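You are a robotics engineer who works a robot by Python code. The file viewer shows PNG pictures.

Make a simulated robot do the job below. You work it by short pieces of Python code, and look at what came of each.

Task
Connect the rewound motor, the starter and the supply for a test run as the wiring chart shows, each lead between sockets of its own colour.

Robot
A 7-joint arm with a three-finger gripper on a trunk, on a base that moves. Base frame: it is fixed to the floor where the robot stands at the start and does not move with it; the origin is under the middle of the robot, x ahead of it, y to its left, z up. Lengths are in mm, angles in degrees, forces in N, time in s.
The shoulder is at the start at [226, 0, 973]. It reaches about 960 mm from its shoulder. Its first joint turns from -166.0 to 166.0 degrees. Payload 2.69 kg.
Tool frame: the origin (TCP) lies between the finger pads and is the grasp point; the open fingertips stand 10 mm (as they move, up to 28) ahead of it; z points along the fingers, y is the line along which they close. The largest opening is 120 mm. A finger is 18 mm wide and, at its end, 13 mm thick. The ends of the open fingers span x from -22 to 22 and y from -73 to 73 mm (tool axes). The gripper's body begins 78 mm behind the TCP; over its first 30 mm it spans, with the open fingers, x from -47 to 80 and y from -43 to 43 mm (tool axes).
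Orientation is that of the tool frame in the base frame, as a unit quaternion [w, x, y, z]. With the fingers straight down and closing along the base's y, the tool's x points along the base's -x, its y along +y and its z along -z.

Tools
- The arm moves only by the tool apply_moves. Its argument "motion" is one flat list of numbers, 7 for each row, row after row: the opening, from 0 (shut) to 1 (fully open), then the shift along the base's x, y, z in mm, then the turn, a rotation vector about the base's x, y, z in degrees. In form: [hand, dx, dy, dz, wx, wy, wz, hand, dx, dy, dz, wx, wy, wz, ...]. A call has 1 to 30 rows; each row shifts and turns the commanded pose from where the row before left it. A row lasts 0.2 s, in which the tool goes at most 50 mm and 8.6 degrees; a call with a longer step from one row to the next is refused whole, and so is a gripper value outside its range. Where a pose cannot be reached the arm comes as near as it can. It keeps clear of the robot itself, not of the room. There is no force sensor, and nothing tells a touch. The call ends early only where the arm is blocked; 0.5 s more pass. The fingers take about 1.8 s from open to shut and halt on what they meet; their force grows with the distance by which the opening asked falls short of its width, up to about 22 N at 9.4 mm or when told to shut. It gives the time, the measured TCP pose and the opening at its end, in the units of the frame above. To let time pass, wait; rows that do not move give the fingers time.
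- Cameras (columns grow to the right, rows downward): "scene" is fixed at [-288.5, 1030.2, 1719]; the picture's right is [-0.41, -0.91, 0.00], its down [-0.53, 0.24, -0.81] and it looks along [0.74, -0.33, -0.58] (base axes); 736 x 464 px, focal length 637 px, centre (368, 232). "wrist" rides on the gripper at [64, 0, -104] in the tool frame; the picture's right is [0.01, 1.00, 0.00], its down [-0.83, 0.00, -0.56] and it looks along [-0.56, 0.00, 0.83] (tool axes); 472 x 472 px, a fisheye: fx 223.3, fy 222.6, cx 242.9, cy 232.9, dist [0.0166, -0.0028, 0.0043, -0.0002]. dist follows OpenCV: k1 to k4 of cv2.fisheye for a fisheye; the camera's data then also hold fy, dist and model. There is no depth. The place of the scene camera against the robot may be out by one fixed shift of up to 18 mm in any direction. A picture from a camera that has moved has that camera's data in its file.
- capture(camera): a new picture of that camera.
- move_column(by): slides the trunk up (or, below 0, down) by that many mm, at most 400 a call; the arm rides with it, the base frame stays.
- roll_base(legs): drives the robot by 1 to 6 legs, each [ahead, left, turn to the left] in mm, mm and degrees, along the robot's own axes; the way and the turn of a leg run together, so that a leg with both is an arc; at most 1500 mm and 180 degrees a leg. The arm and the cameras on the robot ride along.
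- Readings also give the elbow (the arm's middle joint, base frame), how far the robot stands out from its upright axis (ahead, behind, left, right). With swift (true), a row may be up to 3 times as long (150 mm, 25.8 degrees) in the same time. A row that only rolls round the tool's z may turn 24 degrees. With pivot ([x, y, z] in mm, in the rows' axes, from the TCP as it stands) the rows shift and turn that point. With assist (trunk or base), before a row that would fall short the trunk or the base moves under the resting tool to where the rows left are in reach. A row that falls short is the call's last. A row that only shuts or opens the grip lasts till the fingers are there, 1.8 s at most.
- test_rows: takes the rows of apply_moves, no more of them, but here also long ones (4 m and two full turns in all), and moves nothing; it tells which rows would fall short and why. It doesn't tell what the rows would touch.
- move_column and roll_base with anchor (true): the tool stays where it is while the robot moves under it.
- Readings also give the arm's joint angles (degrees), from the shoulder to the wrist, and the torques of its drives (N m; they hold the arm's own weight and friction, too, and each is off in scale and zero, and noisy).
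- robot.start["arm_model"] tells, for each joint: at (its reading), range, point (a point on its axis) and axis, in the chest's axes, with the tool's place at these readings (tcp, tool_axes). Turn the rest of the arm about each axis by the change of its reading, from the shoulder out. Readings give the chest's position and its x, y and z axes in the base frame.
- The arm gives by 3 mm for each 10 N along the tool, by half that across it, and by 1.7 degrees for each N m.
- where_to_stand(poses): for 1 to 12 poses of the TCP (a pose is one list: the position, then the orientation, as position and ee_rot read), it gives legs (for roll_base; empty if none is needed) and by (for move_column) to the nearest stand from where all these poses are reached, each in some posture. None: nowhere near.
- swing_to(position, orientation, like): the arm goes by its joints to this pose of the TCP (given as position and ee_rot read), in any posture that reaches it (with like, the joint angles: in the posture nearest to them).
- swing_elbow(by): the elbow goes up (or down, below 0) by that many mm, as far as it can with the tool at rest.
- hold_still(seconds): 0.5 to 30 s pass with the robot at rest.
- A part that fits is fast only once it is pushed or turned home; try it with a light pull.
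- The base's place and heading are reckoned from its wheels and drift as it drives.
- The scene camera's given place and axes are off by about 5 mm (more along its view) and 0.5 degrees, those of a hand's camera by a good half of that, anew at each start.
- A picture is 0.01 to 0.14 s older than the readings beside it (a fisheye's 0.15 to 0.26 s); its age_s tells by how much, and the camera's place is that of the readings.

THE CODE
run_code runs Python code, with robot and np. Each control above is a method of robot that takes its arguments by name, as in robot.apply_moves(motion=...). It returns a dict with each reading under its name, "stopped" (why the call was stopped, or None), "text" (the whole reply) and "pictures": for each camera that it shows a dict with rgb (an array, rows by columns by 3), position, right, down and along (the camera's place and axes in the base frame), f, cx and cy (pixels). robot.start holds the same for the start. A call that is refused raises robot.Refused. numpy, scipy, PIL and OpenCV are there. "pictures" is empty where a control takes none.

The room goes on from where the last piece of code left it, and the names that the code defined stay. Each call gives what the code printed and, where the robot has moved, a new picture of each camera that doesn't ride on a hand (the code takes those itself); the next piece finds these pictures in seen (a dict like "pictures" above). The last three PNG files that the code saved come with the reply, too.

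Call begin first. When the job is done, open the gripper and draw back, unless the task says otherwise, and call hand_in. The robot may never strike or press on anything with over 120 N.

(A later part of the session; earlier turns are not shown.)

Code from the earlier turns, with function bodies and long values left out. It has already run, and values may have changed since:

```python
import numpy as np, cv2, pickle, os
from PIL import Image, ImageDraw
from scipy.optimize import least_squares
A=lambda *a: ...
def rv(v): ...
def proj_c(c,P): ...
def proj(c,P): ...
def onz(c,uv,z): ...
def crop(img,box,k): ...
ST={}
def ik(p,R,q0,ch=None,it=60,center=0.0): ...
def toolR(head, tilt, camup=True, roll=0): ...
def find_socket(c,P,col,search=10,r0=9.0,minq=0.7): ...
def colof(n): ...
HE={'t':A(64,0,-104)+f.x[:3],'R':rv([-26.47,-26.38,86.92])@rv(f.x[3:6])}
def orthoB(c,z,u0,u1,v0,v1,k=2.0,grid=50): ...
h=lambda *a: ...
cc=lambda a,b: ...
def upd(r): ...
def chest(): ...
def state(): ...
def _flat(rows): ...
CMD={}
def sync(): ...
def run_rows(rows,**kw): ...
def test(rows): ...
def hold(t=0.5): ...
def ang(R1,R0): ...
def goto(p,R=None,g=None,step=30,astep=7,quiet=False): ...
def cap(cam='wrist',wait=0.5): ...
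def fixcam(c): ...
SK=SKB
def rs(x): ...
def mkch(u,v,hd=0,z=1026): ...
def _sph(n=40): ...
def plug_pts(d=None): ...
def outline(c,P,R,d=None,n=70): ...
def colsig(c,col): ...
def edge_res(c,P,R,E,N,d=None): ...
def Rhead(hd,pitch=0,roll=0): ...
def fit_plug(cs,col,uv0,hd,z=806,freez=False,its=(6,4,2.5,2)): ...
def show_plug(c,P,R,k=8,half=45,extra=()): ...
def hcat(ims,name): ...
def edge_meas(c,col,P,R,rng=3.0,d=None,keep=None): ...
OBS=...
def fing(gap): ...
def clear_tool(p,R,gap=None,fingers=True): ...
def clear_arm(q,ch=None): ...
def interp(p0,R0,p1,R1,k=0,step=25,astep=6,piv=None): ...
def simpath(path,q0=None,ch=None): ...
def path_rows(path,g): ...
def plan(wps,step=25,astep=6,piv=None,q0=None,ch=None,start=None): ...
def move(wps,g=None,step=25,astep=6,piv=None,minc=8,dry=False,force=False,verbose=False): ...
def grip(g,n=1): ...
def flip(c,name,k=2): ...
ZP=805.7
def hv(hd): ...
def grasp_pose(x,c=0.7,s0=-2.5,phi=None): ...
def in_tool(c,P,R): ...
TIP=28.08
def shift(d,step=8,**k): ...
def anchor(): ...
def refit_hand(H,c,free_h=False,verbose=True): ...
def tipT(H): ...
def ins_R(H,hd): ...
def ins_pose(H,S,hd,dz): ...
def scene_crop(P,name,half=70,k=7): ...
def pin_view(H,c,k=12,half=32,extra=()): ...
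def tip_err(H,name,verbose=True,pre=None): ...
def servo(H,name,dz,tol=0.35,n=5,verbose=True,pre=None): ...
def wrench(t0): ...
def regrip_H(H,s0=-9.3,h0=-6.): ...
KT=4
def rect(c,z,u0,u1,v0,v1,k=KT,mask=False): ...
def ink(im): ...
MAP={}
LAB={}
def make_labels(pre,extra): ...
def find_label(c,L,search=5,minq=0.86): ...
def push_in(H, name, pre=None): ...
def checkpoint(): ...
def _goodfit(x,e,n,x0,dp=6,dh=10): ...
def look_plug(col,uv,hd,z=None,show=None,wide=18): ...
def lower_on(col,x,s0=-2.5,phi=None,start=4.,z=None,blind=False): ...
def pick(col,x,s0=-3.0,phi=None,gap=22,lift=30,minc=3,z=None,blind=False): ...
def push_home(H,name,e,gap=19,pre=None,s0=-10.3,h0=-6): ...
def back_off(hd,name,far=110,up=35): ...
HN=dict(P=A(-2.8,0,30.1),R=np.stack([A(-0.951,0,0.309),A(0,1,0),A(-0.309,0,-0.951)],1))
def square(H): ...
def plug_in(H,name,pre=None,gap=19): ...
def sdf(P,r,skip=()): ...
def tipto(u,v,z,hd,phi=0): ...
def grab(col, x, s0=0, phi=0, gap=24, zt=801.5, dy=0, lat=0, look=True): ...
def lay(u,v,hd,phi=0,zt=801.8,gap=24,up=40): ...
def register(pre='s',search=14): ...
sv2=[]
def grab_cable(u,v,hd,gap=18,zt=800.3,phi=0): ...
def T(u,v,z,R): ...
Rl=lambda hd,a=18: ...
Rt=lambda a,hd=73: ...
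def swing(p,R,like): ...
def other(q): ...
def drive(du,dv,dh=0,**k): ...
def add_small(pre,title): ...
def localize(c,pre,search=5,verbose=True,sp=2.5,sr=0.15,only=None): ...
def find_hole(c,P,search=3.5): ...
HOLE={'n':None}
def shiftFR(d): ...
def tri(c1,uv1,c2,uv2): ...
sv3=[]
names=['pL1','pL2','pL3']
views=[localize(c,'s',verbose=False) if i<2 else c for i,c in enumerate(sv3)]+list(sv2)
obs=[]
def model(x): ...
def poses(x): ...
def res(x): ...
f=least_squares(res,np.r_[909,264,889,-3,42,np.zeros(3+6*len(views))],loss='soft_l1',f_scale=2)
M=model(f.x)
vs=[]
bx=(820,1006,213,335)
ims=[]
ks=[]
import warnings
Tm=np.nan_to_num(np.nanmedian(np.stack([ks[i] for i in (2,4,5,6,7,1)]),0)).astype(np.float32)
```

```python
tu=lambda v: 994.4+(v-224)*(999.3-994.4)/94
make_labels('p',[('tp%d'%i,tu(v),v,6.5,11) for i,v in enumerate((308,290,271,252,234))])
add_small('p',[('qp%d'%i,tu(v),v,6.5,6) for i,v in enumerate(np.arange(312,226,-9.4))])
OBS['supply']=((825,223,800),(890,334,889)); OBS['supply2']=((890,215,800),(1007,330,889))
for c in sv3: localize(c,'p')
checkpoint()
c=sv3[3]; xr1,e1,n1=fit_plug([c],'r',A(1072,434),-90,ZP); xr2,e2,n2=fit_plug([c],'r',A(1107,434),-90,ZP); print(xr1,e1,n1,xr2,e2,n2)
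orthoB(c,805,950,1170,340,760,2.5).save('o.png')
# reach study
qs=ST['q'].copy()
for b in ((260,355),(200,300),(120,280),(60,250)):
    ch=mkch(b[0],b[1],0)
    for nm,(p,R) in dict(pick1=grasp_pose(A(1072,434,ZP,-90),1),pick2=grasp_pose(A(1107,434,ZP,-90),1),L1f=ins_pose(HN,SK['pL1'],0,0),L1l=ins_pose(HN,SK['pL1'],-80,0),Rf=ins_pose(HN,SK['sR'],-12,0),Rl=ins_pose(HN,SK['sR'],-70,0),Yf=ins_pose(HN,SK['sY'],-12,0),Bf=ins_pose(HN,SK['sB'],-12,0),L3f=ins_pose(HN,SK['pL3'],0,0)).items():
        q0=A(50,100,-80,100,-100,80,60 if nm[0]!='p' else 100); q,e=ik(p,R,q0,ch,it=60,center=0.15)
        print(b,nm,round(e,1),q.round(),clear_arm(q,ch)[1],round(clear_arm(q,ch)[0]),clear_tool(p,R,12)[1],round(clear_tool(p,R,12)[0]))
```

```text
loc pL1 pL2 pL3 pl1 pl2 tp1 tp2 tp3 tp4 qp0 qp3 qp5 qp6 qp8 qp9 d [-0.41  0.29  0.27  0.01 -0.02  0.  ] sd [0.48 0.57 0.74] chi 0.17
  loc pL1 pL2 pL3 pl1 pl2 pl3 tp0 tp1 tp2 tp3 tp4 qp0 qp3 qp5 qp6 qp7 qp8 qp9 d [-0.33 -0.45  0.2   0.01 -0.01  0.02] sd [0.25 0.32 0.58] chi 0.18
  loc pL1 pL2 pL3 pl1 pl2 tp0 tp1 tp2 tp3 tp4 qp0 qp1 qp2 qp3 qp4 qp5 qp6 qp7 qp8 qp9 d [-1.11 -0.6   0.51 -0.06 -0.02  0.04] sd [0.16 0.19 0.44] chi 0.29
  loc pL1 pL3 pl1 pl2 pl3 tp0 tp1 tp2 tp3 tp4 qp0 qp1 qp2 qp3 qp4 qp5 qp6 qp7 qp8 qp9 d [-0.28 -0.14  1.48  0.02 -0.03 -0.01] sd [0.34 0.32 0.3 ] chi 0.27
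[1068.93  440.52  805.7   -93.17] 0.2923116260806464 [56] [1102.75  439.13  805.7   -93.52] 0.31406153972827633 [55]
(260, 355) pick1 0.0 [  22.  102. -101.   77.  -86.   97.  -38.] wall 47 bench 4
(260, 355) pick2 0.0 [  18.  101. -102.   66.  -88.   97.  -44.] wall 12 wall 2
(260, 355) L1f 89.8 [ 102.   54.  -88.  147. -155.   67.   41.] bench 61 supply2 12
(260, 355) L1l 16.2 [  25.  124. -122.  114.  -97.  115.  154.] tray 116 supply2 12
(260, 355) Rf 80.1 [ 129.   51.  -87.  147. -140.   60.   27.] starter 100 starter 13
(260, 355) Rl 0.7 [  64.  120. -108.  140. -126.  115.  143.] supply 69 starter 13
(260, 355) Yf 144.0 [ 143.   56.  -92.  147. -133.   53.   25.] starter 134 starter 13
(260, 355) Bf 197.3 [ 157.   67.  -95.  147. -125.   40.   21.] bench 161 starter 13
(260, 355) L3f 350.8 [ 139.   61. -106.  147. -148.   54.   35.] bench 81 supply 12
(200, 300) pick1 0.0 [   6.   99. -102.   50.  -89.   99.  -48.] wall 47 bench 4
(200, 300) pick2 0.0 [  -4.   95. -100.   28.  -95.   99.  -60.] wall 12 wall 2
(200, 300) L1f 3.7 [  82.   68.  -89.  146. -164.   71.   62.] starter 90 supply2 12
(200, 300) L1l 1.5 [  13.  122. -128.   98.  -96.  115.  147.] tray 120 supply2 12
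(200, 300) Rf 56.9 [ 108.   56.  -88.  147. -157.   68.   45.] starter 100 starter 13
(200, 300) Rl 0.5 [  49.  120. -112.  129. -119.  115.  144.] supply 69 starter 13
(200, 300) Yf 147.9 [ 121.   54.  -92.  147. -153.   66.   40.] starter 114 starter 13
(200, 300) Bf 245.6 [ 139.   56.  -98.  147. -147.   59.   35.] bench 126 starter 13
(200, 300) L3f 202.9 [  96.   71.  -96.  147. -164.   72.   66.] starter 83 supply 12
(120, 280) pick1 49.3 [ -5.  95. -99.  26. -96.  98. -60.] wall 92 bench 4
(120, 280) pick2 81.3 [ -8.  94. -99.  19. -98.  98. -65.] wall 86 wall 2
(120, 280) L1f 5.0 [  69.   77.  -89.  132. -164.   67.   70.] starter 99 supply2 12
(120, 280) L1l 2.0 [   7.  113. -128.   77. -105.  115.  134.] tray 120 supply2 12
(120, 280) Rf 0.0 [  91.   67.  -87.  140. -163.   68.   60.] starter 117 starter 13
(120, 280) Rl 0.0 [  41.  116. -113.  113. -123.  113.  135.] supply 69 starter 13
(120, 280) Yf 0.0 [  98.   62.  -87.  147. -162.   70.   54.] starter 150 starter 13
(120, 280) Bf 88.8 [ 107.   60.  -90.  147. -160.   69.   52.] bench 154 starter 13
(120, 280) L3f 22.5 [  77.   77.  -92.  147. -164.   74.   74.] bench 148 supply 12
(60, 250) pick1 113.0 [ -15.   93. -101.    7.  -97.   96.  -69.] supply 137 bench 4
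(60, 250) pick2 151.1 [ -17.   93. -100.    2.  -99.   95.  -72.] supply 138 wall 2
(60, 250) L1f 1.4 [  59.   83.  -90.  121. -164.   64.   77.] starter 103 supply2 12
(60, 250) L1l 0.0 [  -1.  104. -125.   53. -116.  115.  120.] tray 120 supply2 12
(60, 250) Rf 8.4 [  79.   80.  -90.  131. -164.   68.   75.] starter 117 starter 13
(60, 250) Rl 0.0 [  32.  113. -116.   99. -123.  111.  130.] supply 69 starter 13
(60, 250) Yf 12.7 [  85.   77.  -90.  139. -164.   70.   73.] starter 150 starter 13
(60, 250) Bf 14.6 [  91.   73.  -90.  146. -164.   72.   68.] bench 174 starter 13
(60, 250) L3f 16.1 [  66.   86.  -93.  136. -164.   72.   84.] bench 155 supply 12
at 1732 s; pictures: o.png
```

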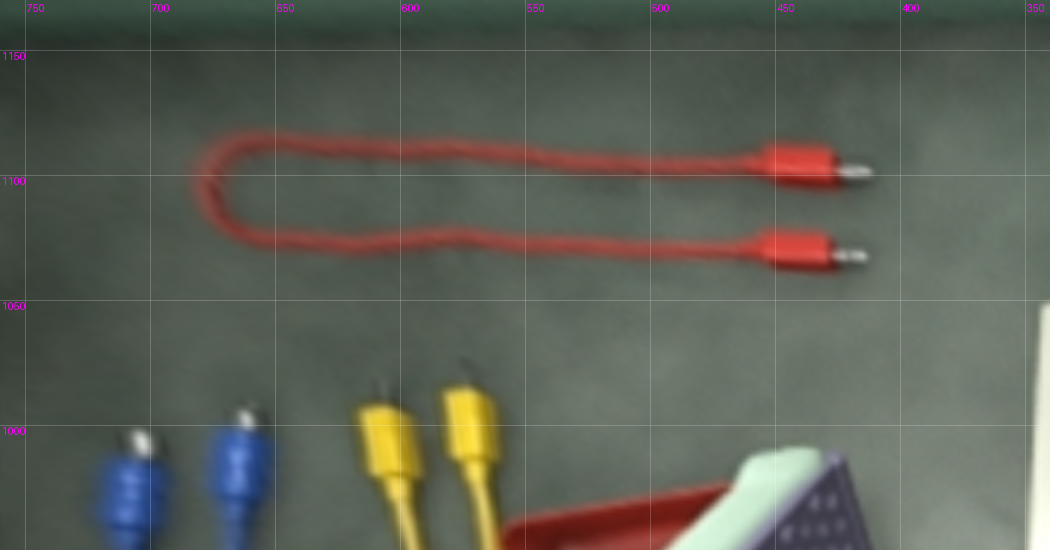

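```python
move([T(860,330,1000,toolR(10,35))],g=22/120,step=20)
drive(200,110,anchor=True); state()
move([T(900,300,1000,toolR(-20,45))],step=20); register('ps',search=18)
qs=ST['q'].copy()
for hd in (-30,-40,-50,-60):
    for n in ('pL1','sR'):
        pi,Ri=ins_pose(HN,SK[n],hd,0); _,info=plan([(pi+A(0,0,60),Ri),(pi,Ri)]); print(hd,n,info[-1])
xa=A(1069,440.5,ZP,-93)
move([T(990,420,930,toolR(60,20)),grasp_pose(xa,50)],dry=True)
```

```text
t 1738.7 p [ 844.22  323.89 1023.39] z [ 0.56  0.09 -0.82] x [0.81 0.14 0.57] gap 22.5 q [ 81.6 102.8 -55.7 138.2 -83.5  81.   54.2] elbow [ 537.32   -0.54 1122.29] base [230.33 338.31   0.27] chest 1027.8
  loc sB tp0 tp1 tp2 tp3 tp4 sb su1 sr t0 t1 t3 d [-1.24  3.84  0.71 -0.   -0.02  0.13] sd [0.54 0.35 0.41] chi 0.31
-30 pL1 {'err': np.float64(0.0), 'margin': 2, 'arm': (105, 'supply'), 'tool': (12, 'supply2'), 'q': array([  60.5 ,  108.13, -102.02,  144.62, -153.28,  102.87,  118.13]), 'k': 0}
-30 sR {'err': np.float64(96.5), 'margin': 0, 'arm': (93, 'starter'), 'tool': (13, 'starter'), 'q': array([ 102.11,   94.15,  -97.7 ,  147.  , -164.  ,   80.45,   94.68]), 'k': 0}
-40 pL1 {'err': np.float64(0.0), 'margin': 5, 'arm': (109, 'supply'), 'tool': (12, 'supply2'), 'q': array([  50.89,  112.49, -104.61,  139.03, -141.9 ,  110.29,  127.97]), 'k': 0}
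-40 sR {'err': np.float64(61.4), 'margin': 0, 'arm': (110, 'supply'), 'tool': (13, 'starter'), 'q': array([  89.02,  103.86, -100.19,  147.  , -161.41,   95.83,  110.02]), 'k': 0}
-50 pL1 {'err': np.float64(0.0), 'margin': 0, 'arm': (113, 'supply'), 'tool': (12, 'supply2'), 'q': array([  42.73,  115.58, -107.69,  132.13, -130.46,  114.57,  135.94]), 'k': 0}
-50 sR {'err': np.float64(6.4), 'margin': 0, 'arm': (103, 'supply'), 'tool': (13, 'starter'), 'q': array([  77.29,  110.07, -102.53,  147.  , -150.33,  106.66,  122.35]), 'k': 0}
-60 pL1 {'err': np.float64(0.6), 'margin': 0, 'arm': (120, 'tray'), 'tool': (12, 'supply2'), 'q': array([  34.82,  119.69, -112.89,  124.3 , -118.19,  115.  ,  143.11]), 'k': 0}
-60 sR {'err': np.float64(0.0), 'margin': 2, 'arm': (83, 'supply'), 'tool': (13, 'starter'), 'q': array([  67.72,  114.2 , -105.02,  141.47, -138.09,  113.14,  132.37]), 'k': 0}
  plan {'err': np.float64(0.0), 'margin': 10, 'arm': (53, 'wires'), 'tool': (65, 'supply2'), 'q': array([ 50.74,  96.28, -73.07, 100.8 , -77.84,  85.44,  -7.08]), 'k': 0}
  plan {'err': np.float64(0.0), 'margin': 13, 'arm': (46, 'wall'), 'tool': (36, 'wall'), 'q': array([ 15.25, 103.84, -99.19,  63.02, -85.28, 101.98, -41.27]), 'k': 0}
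  test: every row is in reach
at 1741 s; pictures: scene
```

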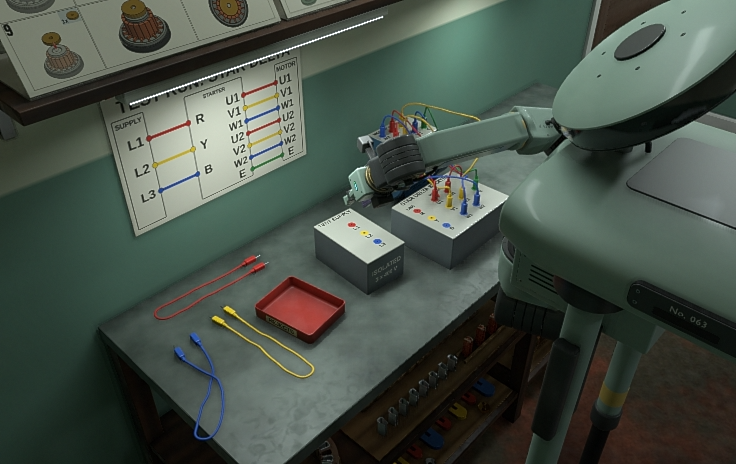

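```python
move([T(940,360,960,toolR(20,28)),T(990,420,920,toolR(60,10)),grasp_pose(xa,50)],step=20,verbose=True)
x,e,c=look_plug('r',xa[:2],xa[3],wide=10); Image.fromarray(c['rgb']).resize((944,944),Image.BICUBIC).save('w.png'); state()
```

```text
plan {'err': np.float64(0.0), 'margin': 9, 'arm': (110, 'lamp'), 'tool': (65, 'supply2'), 'q': array([ 66.41,  98.19, -67.02, 122.98, -88.24,  82.82,  40.  ]), 'k': 0}
  plan {'err': np.float64(0.0), 'margin': 23, 'arm': (72, 'wires'), 'tool': (59, 'supply2'), 'q': array([ 44.91, 100.83, -77.51,  95.45, -76.64,  91.22,  -6.55]), 'k': 0}
  plan {'err': np.float64(0.0), 'margin': 13, 'arm': (46, 'wall'), 'tool': (36, 'wall'), 'q': array([ 15.22, 104.01, -99.48,  63.02, -85.01, 101.81, -41.28]), 'k': 0}
  test: every row is in reach
  plug [1069.39  443.65  805.7   -93.55] 0.2 [55]
t 1746.5 p [1068.4   453.18  884.59] z [-0.02 -0.31 -0.95] x [ 0.05  0.95 -0.31] gap 22.5 q [ 15.  102.9 -96.9  62.4 -87.2 103.7 -41.6] elbow [ 800.59  285.75 1100.79] base [229.02 340.63   0.4 ] chest 1026.4
at 1747 s; pictures: scene, pick.png, w.png
```

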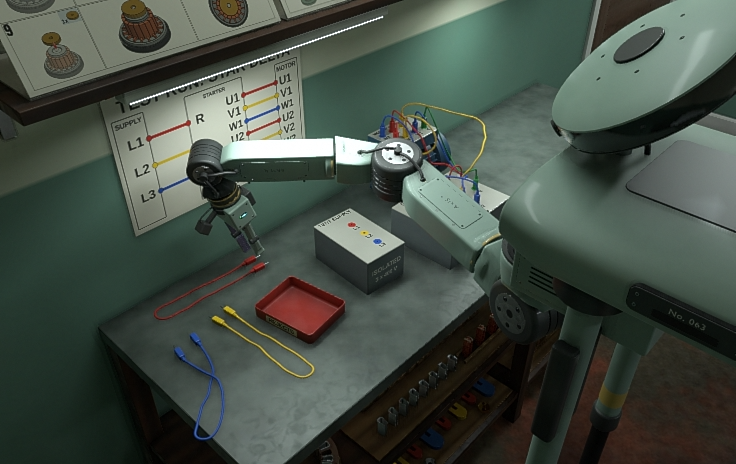

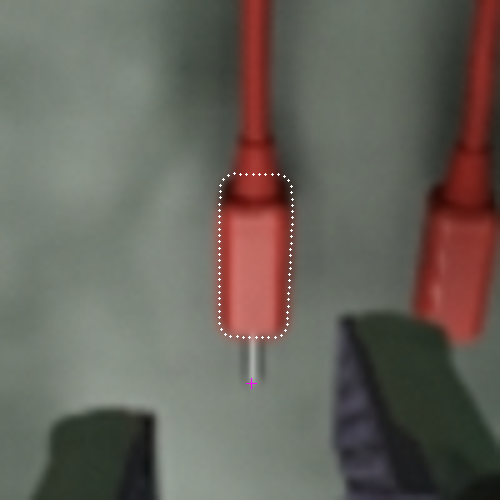

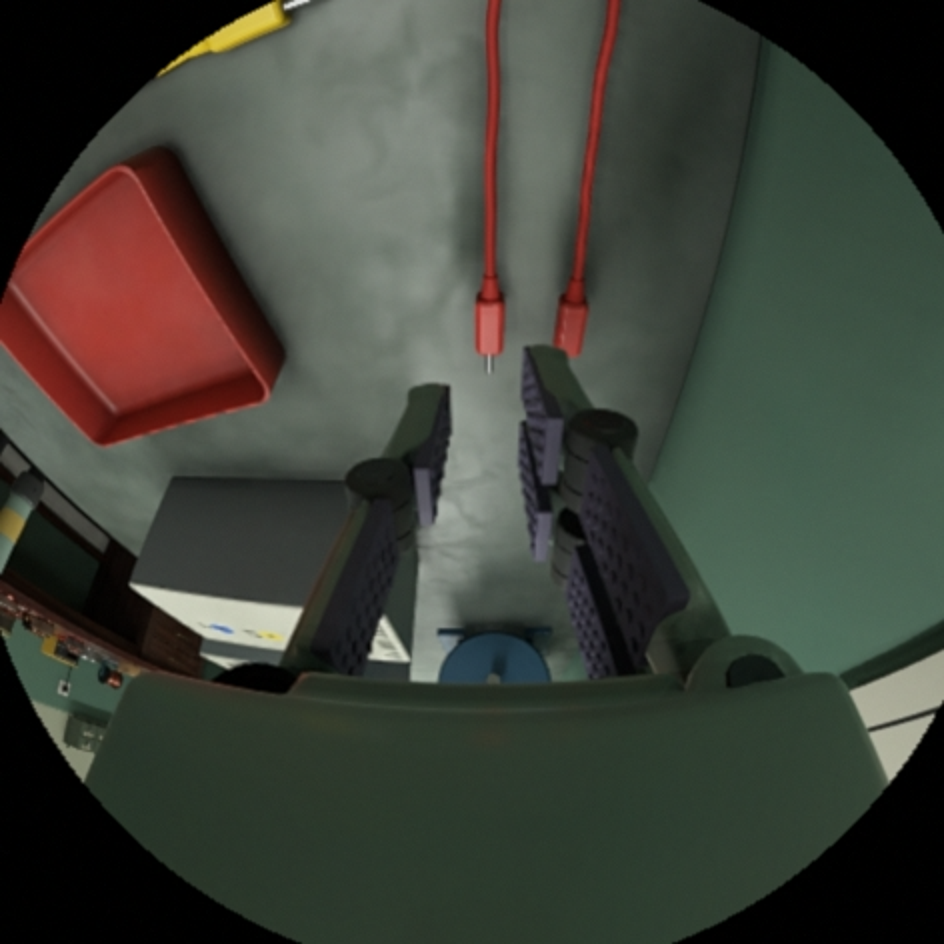

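```python
H=square(pick('r',x,gap=19)); state(); print('room',(tipT(H)-A(-22,0,TIP))@H['R'][:,0])
```

```text
plug [1069.82  444.47  805.7   -92.59] 0.27 [55]
  touch [(2.1, 0.1), (0.28, 3.6)] clear 0.3 tip z 798.4 plug in tool [-4.25  0.32 30.84] yaw 0.1
refit ds,dy,dyaw [ 0.9  -0.04  0.51] rms 0.83 54 P [-5.1  -0.04 31.12] axis [-0.95  0.01  0.31]
t 1757.0 p [1071.45  458.05  859.59] z [-0.02 -0.31 -0.95] x [ 0.05  0.95 -0.31] gap 12.3 q [ 14.6 101.1 -98.1  62.5 -87.9 102.  -40.7] elbow [ 807.03  287.87 1089.69] base [229.02 340.63   0.4 ] chest 1026.4
room 12.322620351176825
at 1757 s; pictures: scene, pick.png
```

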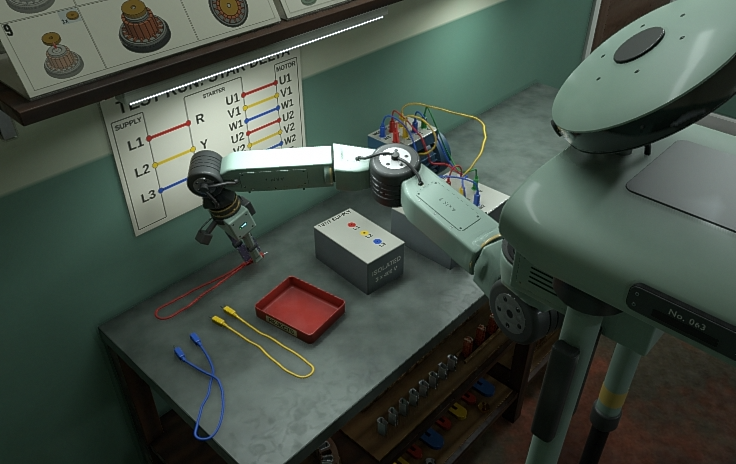

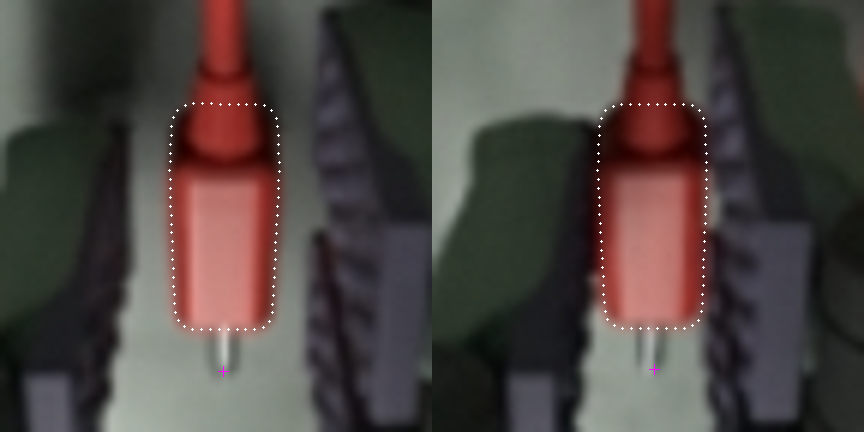

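```python
pi,Ri=ins_pose(H,SK['pL1'],-35,20)
move([T(1030,410,920,toolR(60,5)),T(985,330,965,toolR(5,40)),(pi+A(0,0,15),Ri),(pi,Ri)],step=15,astep=5,verbose=True)
HOLE['n']='pL1'; e,cl=tip_err(H,'pL1')
hcat([Image.fromarray(cl['rgb']).resize((800,800),Image.BICUBIC),pin_view(H,cl,9,44,[SK['pL1']])],'w.png'); state()
```

```text
plan {'err': np.float64(0.0), 'margin': 15, 'arm': (52, 'wall'), 'tool': (42, 'wall'), 'q': array([ 37.96, 104.93, -83.31,  82.04, -74.8 ,  93.59, -13.48]), 'k': 0}
  plan {'err': np.float64(0.0), 'margin': 19, 'arm': (74, 'lamp'), 'tool': (54, 'supply2'), 'q': array([  68.01,   97.25,  -69.68,  125.71, -104.94,   78.97,   56.03]), 'k': 0}
  plan {'err': np.float64(0.0), 'margin': 5, 'arm': (114, 'wires'), 'tool': (50, 'supply2'), 'q': array([  58.5 ,  110.8 ,  -94.54,  141.95, -143.43,  107.37,  117.41]), 'k': 0}
  plan {'err': np.float64(0.0), 'margin': 5, 'arm': (123, 'supply'), 'tool': (35, 'supply2'), 'q': array([  57.37,  110.99,  -97.85,  142.  , -144.83,  107.06,  119.79]), 'k': 0}
  test: every row is in reach
  loc pL1 tp0 qp0 qp1 d [-0.62 -1.84 -0.04 -0.01  0.01  0.01] sd [0.36 0.33 0.5 ] chi 0.22
  tip-socket [-0.22  0.25 21.99] tau [-0.37 15.98  7.04 -2.88 -1.78  0.64 -0.07]
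t 1765.6 p [930.35 279.56 952.19] z [ 0.78 -0.54 -0.31] x [ 0.25 -0.18  0.95] gap 12.3 q [  57.7  109.9  -96.9  142.3 -145.3  107.9  118.6] elbow [ 667.32   73.79 1142.89] base [229.02 340.63   0.4 ] chest 1026.4
at 1766 s; pictures: scene, w.png
```

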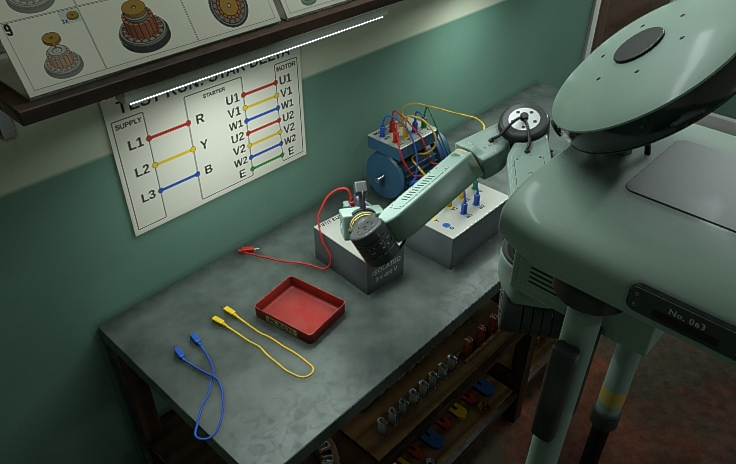

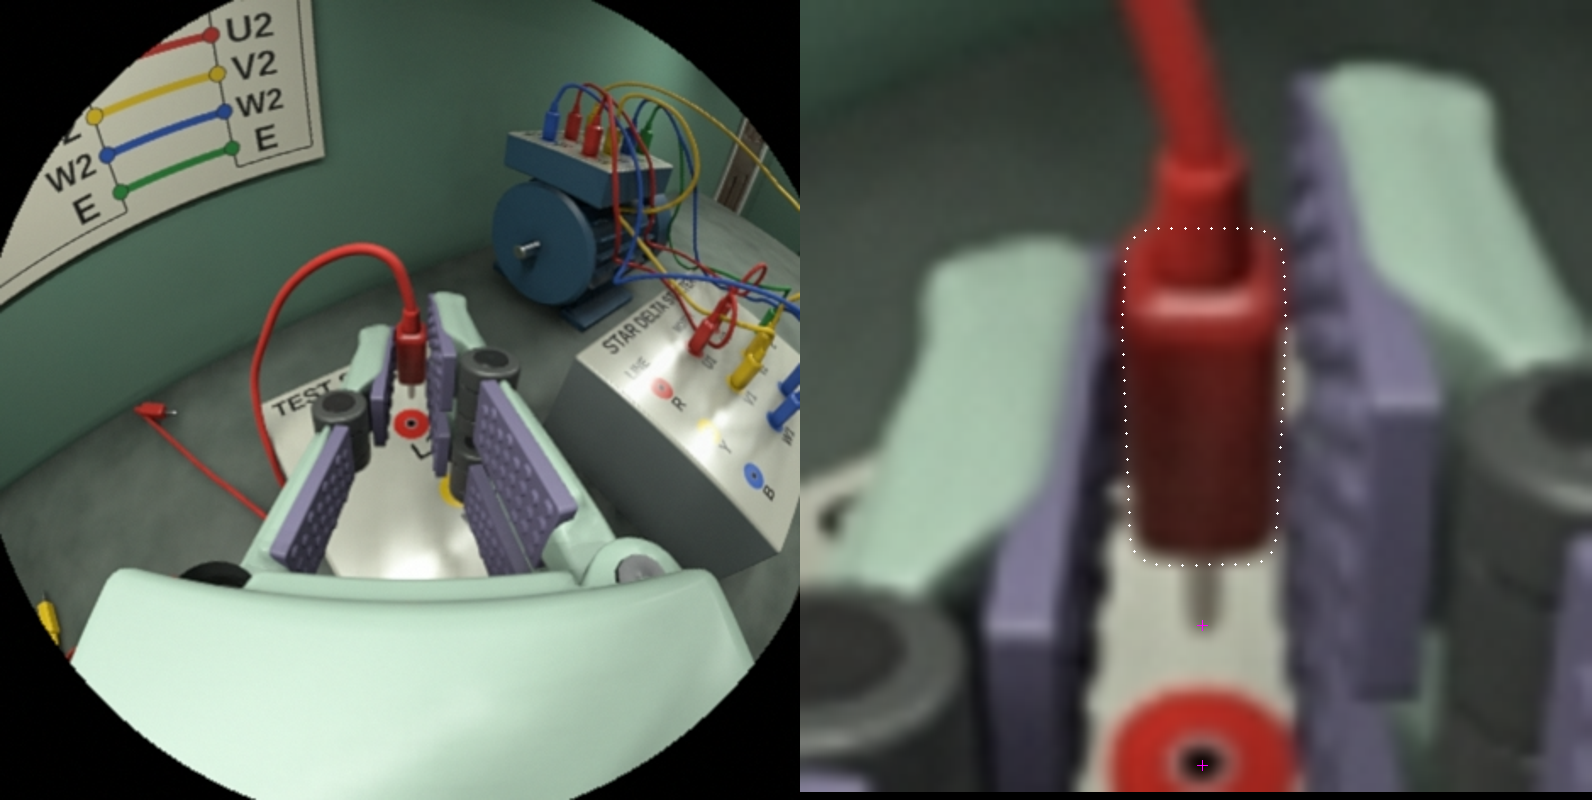

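```python
shiftFR(cl['dx'][:3]); plug_in(H,'pL1','ps'); HOLE['n']=None; state()
```

```text
over pL1 [-0.23 -0.41  3.28] marks 14 sd [0.24 0.11 0.21]
  in: room 12.3 last [-15.38   0.14  -0.1  -12.63   9.99  17.  ] entry [-3.38  0.31 -0.1  -3.57  2.99 14.  ]
  home: gap 12.0 from -12.6 travel,F [[-0.1, 4.4], [-0.7, 8.1], [-1.0, 11.5], [-0.9, 16.5], [-1.0, 21.2]] => depth 13.6 finger over panel 3.2 pull -0.4 moved 0.1
t 1799.1 p [934.72 273.15 919.65] z [ 0.78 -0.55 -0.31] x [ 0.25 -0.17  0.95] gap 19.1 q [  55.8  109.2 -103.9  141.1 -149.5  106.6  122.2] elbow [ 675.05   74.68 1132.75] base [228.4  338.79   0.4 ] chest 1024.7
at 1799 s; pictures: scene, home.png
```

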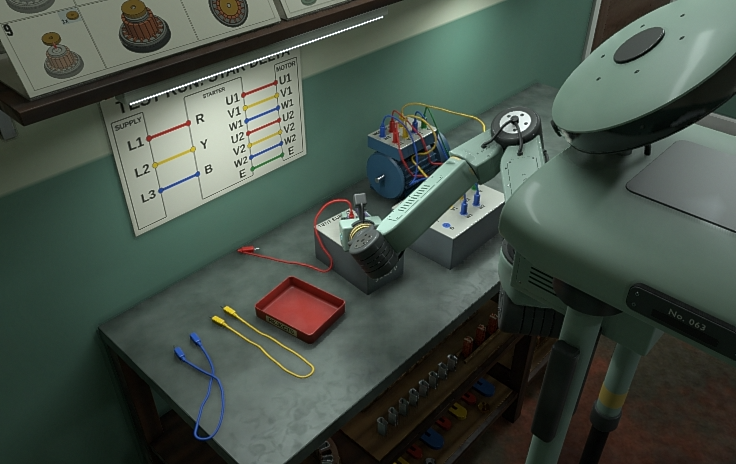

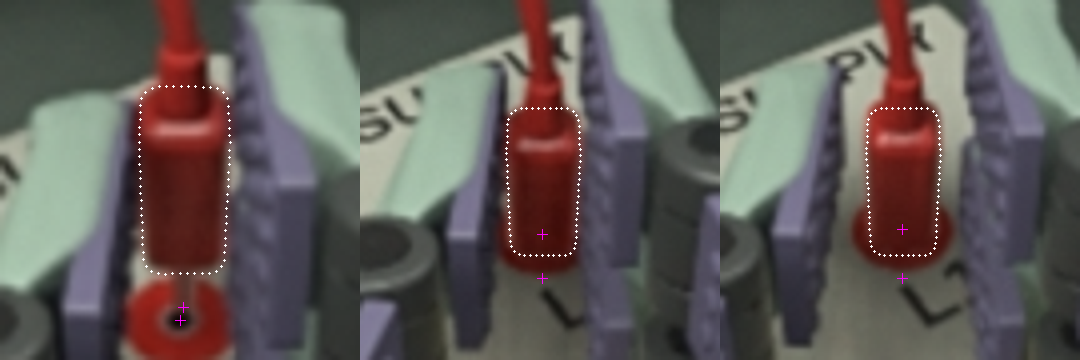

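```python
o=OBS.pop('plug_pL1')
move([(CMD['p']-hv(-35)*26+A(0,0,8),None),T(915,300,975,toolR(-35,55))],minc=-2,step=12,astep=4,verbose=True)
OBS['plug_pL1']=o; OBS['arcL1']=((940,250,888),(1000,335,975))
move([T(930,420,1000,toolR(-10,35)),T(1020,450,930,toolR(0,25))],step=20,verbose=True)
c=cap(); Image.fromarray(c['rgb']).resize((944,944),Image.BICUBIC).save('w.png'); orthoB(c,805,950,1170,300,560,3.5,grid=20).save('o.png'); state()
```

```text
plan {'err': np.float64(0.0), 'margin': 3, 'arm': (102, 'supply'), 'tool': (6, 'supply2'), 'q': array([  54.16,  111.71, -102.67,  144.3 , -145.17,  109.43,  125.63]), 'k': 0}
  plan {'err': np.float64(0.0), 'margin': 3, 'arm': (131, 'wires'), 'tool': (20, 'supply2'), 'q': array([  59.85,  113.72,  -77.22,  139.61, -114.76,  104.38,  113.59]), 'k': 0}
  test: every row is in reach
  plan {'err': np.float64(0.0), 'margin': 9, 'arm': (128, 'lamp'), 'tool': (14, 'arcL1'), 'q': array([ 51.33, 109.82, -66.53, 124.93, -95.46,  95.23,  86.16]), 'k': 0}
  plan {'err': np.float64(0.0), 'margin': 15, 'arm': (81, 'wires2'), 'tool': (70, 'arcL1'), 'q': array([ 41.56, 102.82, -77.82, 105.7 , -97.14,  87.79,  65.84]), 'k': 0}
  test: every row is in reach
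t 1804.9 p [1007.63  451.42  953.15] z [ 0.42  0.   -0.91] x [0.91 0.   0.42] gap 19.1 q [ 40.6  99.6 -75.7 105.7 -99.7  90.8  65.4] elbow [ 745.21  137.77 1088.45] base [228.4  338.79   0.4 ] chest 1024.6
at 1805 s; pictures: scene, w.png, o.png
```

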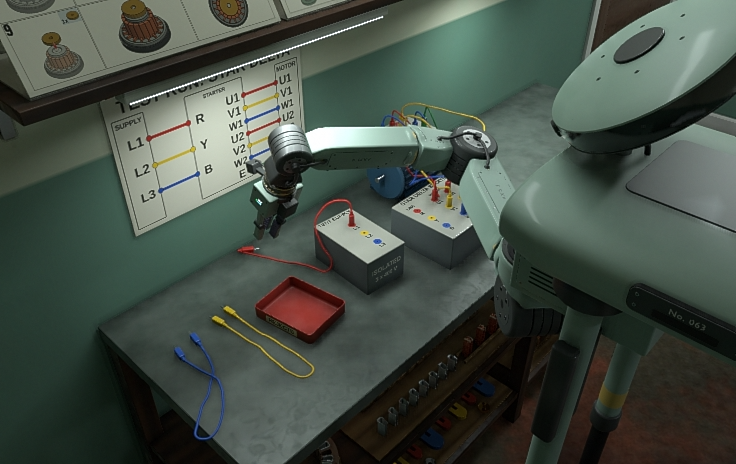

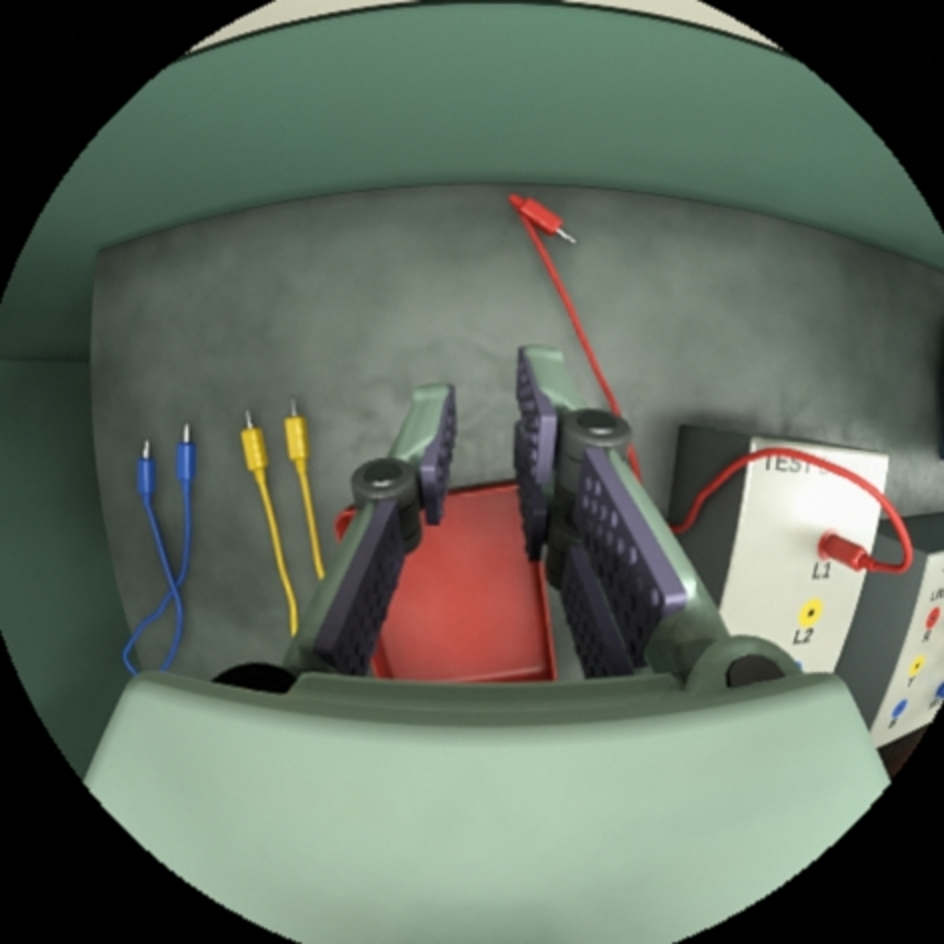

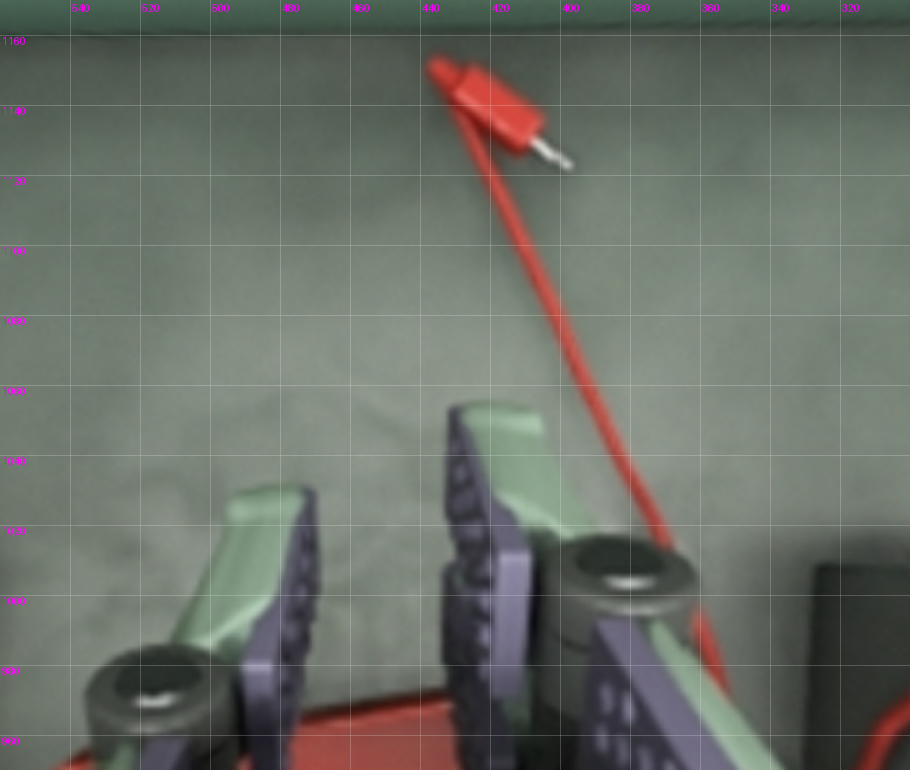

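```python
Pc=onz(c,proj(c,A(1078,399.5,805)),802); print(Pc)
move([T(1010,460,900,toolR(100,0)),tipto(1050,420,860,24,15),tipto(Pc[0],Pc[1],835,24,15)],step=20,verbose=True)
c=cap(); orthoB(c,802,1000,1170,330,480,5,grid=20).save('o.png'); Image.fromarray(c['rgb']).resize((944,944),Image.BICUBIC).save('w.png'); state()
```

```text
[1078.6   398.92  802.  ]
  plan {'err': np.float64(0.0), 'margin': 18, 'arm': (74, 'wires'), 'tool': (72, 'tray'), 'q': array([ 30.94, 103.94, -84.67,  82.74, -76.75,  96.87, -46.36]), 'k': 0}
  plan {'err': np.float64(0.0), 'margin': 19, 'arm': (48, 'wires'), 'tool': (19, 'arcL1'), 'q': array([  41.92,   97.33,  -82.72,   93.17,  -89.38,   83.6 , -151.46]), 'k': 0}
  plan {'err': np.float64(0.0), 'margin': 15, 'arm': (38, 'wires'), 'tool': (-3, 'arcL1'), 'q': array([  41.24,   95.31,  -84.91,   87.5 ,  -90.8 ,   81.48, -156.71]), 'k': 0}
  test: every row is in reach
Traceback (most recent call last):
  File "code173", line 2, in <module>
    move([T(1010,460,900,toolR(100,0)),tipto(1050,420,860,24,15),tipto(Pc[0],Pc[1],835,24,15)],step=20,verbose=True)
    ~~~~^^^^^^^^^^^^^^^^^^^^^^^^^^^^^^^^^^^^^^^^^^^^^^^^^^^^^^^^^^^^^^^^^^^^^^^^^^^^^^^^^^^^^^^^^^^^^^^^^^^^^^^^^^^^
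RuntimeError: move not made
at 1805 s; pictures: scene
```

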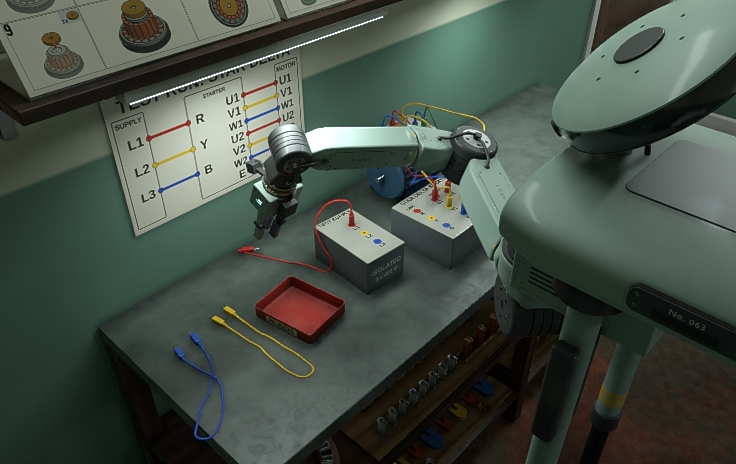

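```python
OBS['wall']=((1163,-2000,0),(1400,2000,3000))
Pc=A(1062,391.5)
move([tipto(1040,410,880,204,0),tipto(Pc[0],Pc[1],835,204,0)],step=15,verbose=True)
c=cap(); orthoB(c,802,1000,1170,330,480,5,grid=20).save('o.png'); Image.fromarray(c['rgb']).resize((944,944),Image.BICUBIC).save('w.png'); state()
```

```text
plan {'err': np.float64(0.0), 'margin': 18, 'arm': (71, 'wires'), 'tool': (32, 'arcL1'), 'q': array([ 33.51, 101.26, -85.46,  78.14, -79.84,  96.66,  22.07]), 'k': 0}
  plan {'err': np.float64(0.0), 'margin': 20, 'arm': (53, 'wall'), 'tool': (13, 'wall'), 'q': array([ 33.15,  99.27, -90.46,  74.47, -80.95,  92.03,  17.83]), 'k': 0}
  test: every row is in reach
t 1807.9 p [1061.81  391.62  864.95] z [-0.  0. -1.] x [0.91 0.41 0.  ] gap 19.1 q [ 32.8  93.6 -83.   74.4 -88.2  97.6  18.3] elbow [ 776.04  175.7  1050.85] base [228.4  338.79   0.4 ] chest 1024.6
at 1808 s; pictures: scene, o.png, w.png
```

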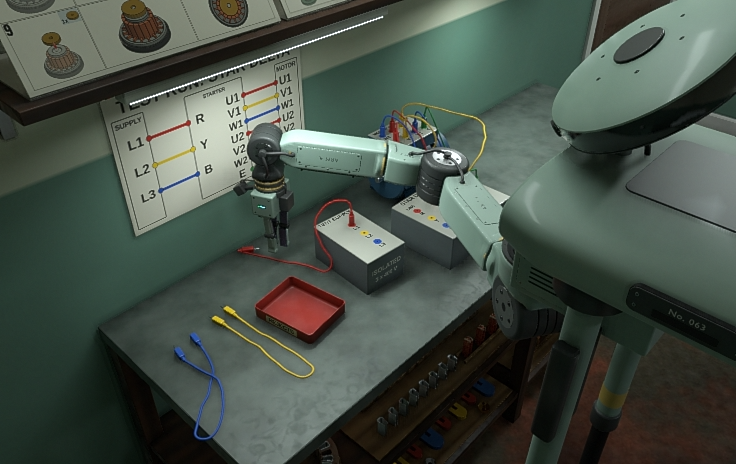

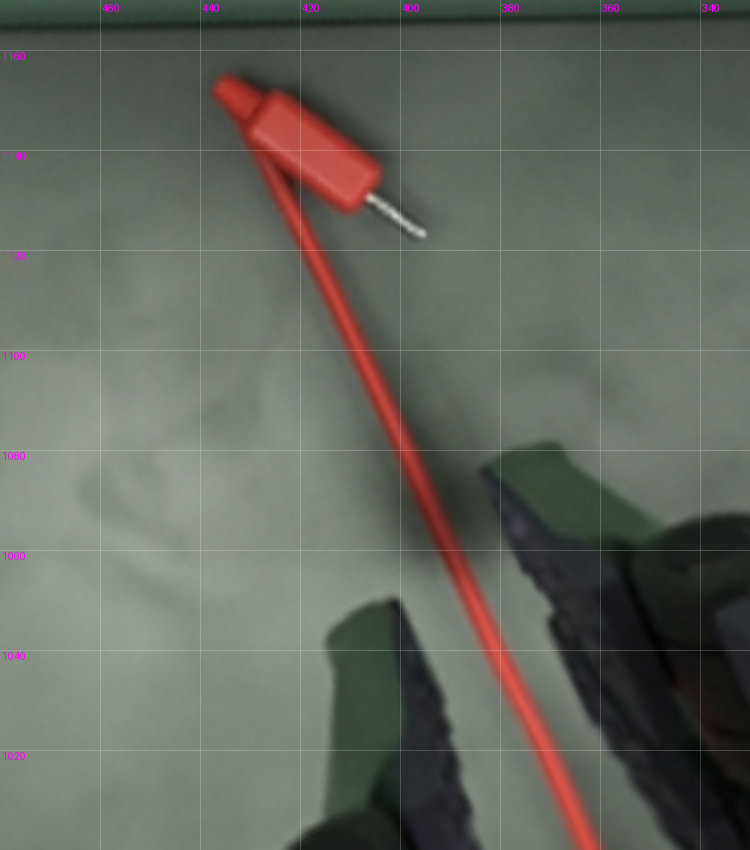

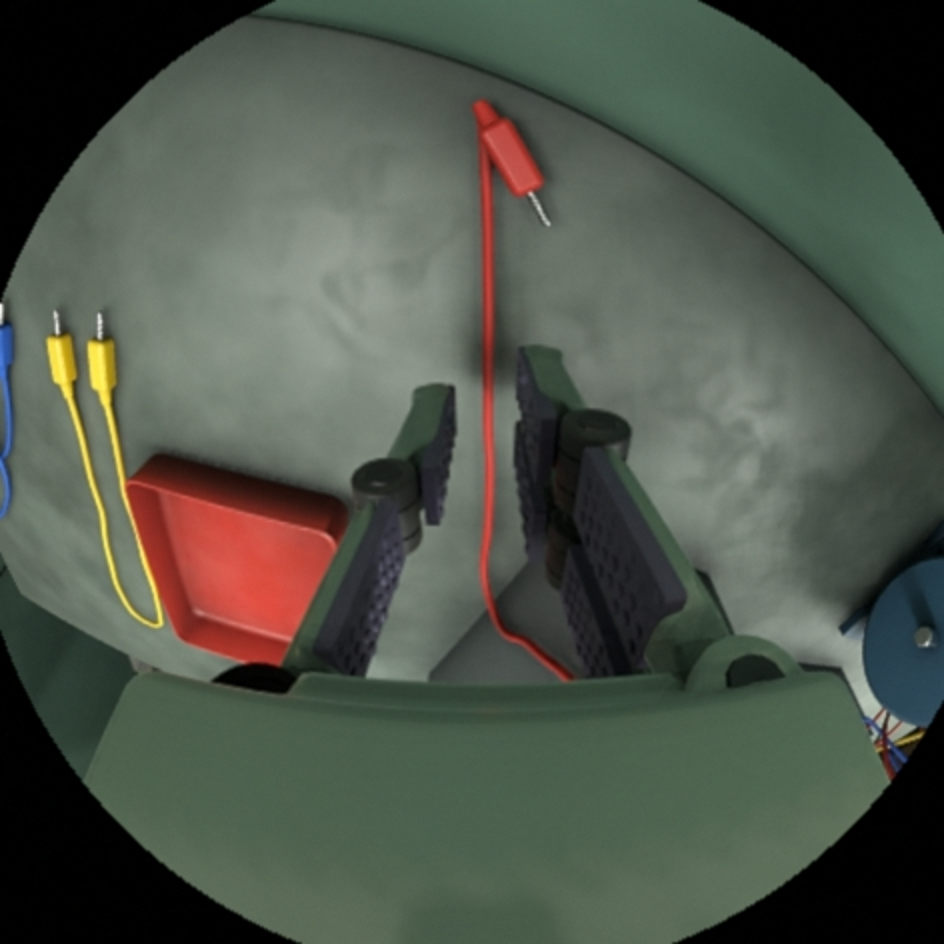

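```python
grab_cable(1062,391.5,204,gap=19)
move([tipto(1050,392,860,204,0),tipto(1035,430,950,235,0),tipto(1050,470,950,268,0)],step=12,astep=5,minc=-1,verbose=True); hold(1)
c=cap(); Image.fromarray(c['rgb']).resize((944,944),Image.BICUBIC).save('w.png'); scene_crop(A(1040,480,900),'s.png',80,5); state()
```

```text
cable grasp F -0.3 gap 0.0
Traceback (most recent call last):
  File "code175", line 1, in <module>
    grab_cable(1062,391.5,204,gap=19)
    ~~~~~~~~~~^^^^^^^^^^^^^^^^^^^^^^^
RuntimeError: no cable
at 1813 s; pictures: scene
```

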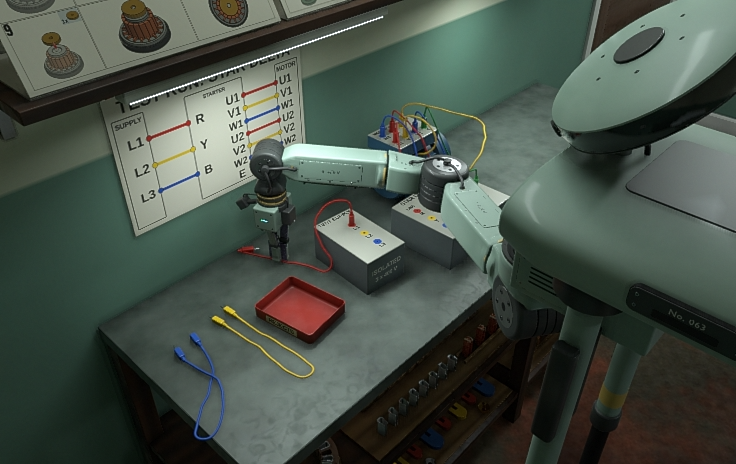

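```python
c=cap(); a=crop(c['rgb'],(150,40,340,330),3); state(); print(TIP)
shift((0,0,12)); c=cap(); b=crop(c['rgb'],(150,40,340,330),3); hcat([a,b],'w.png'); print(ST['gap'])
```

```text
t 1813.8 p [1060.48  390.81  828.65] z [-0.  0. -1.] x [0.91 0.41 0.  ] gap 0.0 q [ 33.4  91.  -85.1  75.6 -90.1  94.8  18.5] elbow [ 772.71  171.56 1034.35] base [228.4  338.79   0.4 ] chest 1024.6
28.08
0.0
at 1815 s; pictures: scene, w.png
```

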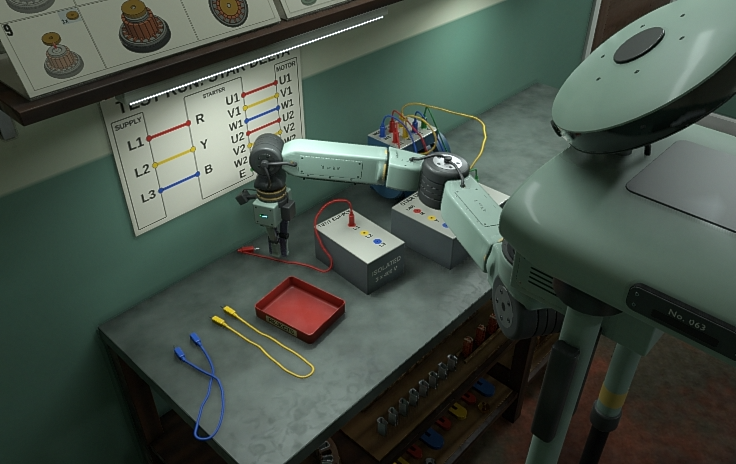

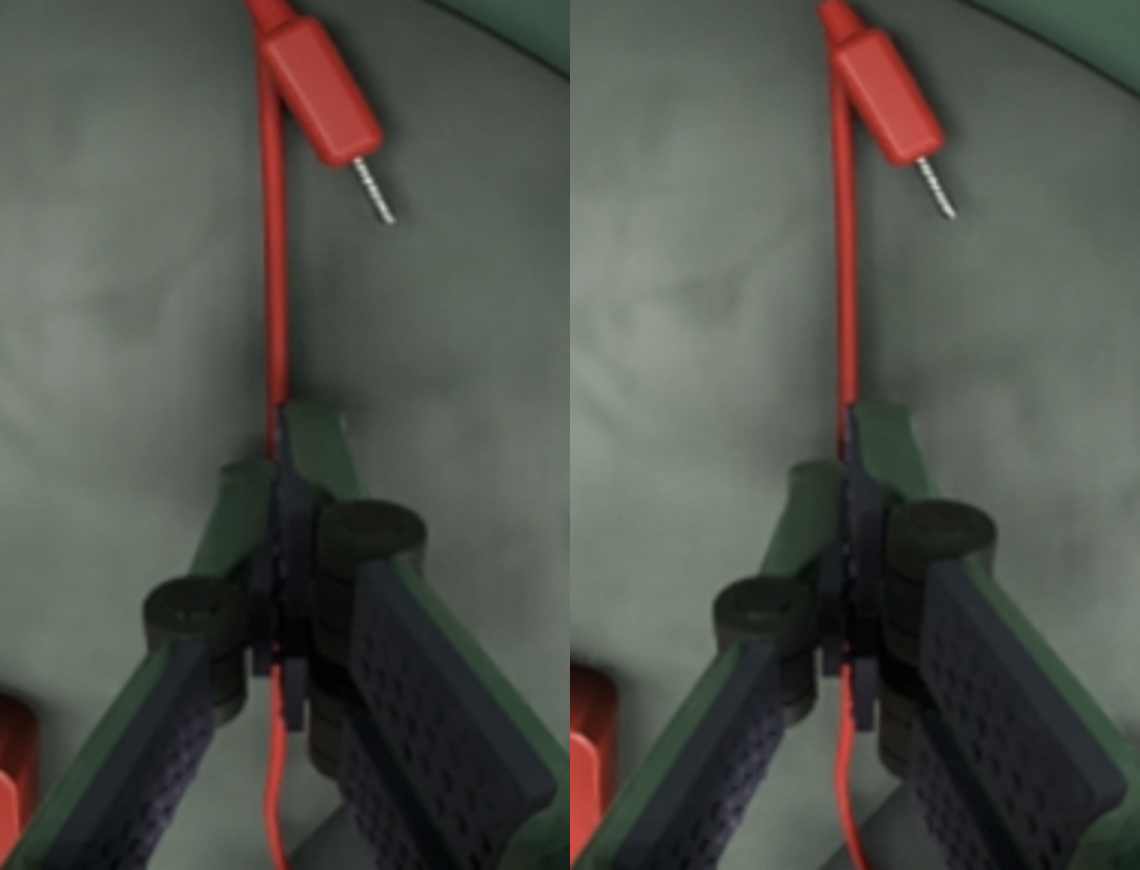

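```python
shift((-8,0,30)); c=cap(); hcat([crop(c['rgb'],(150,20,340,330),2.6),scene_crop(A(1060,400,830),None,50,8)],'w.png'); print(ST['gap'])
```

```text
0.0
at 1817 s; pictures: scene, w.png
```

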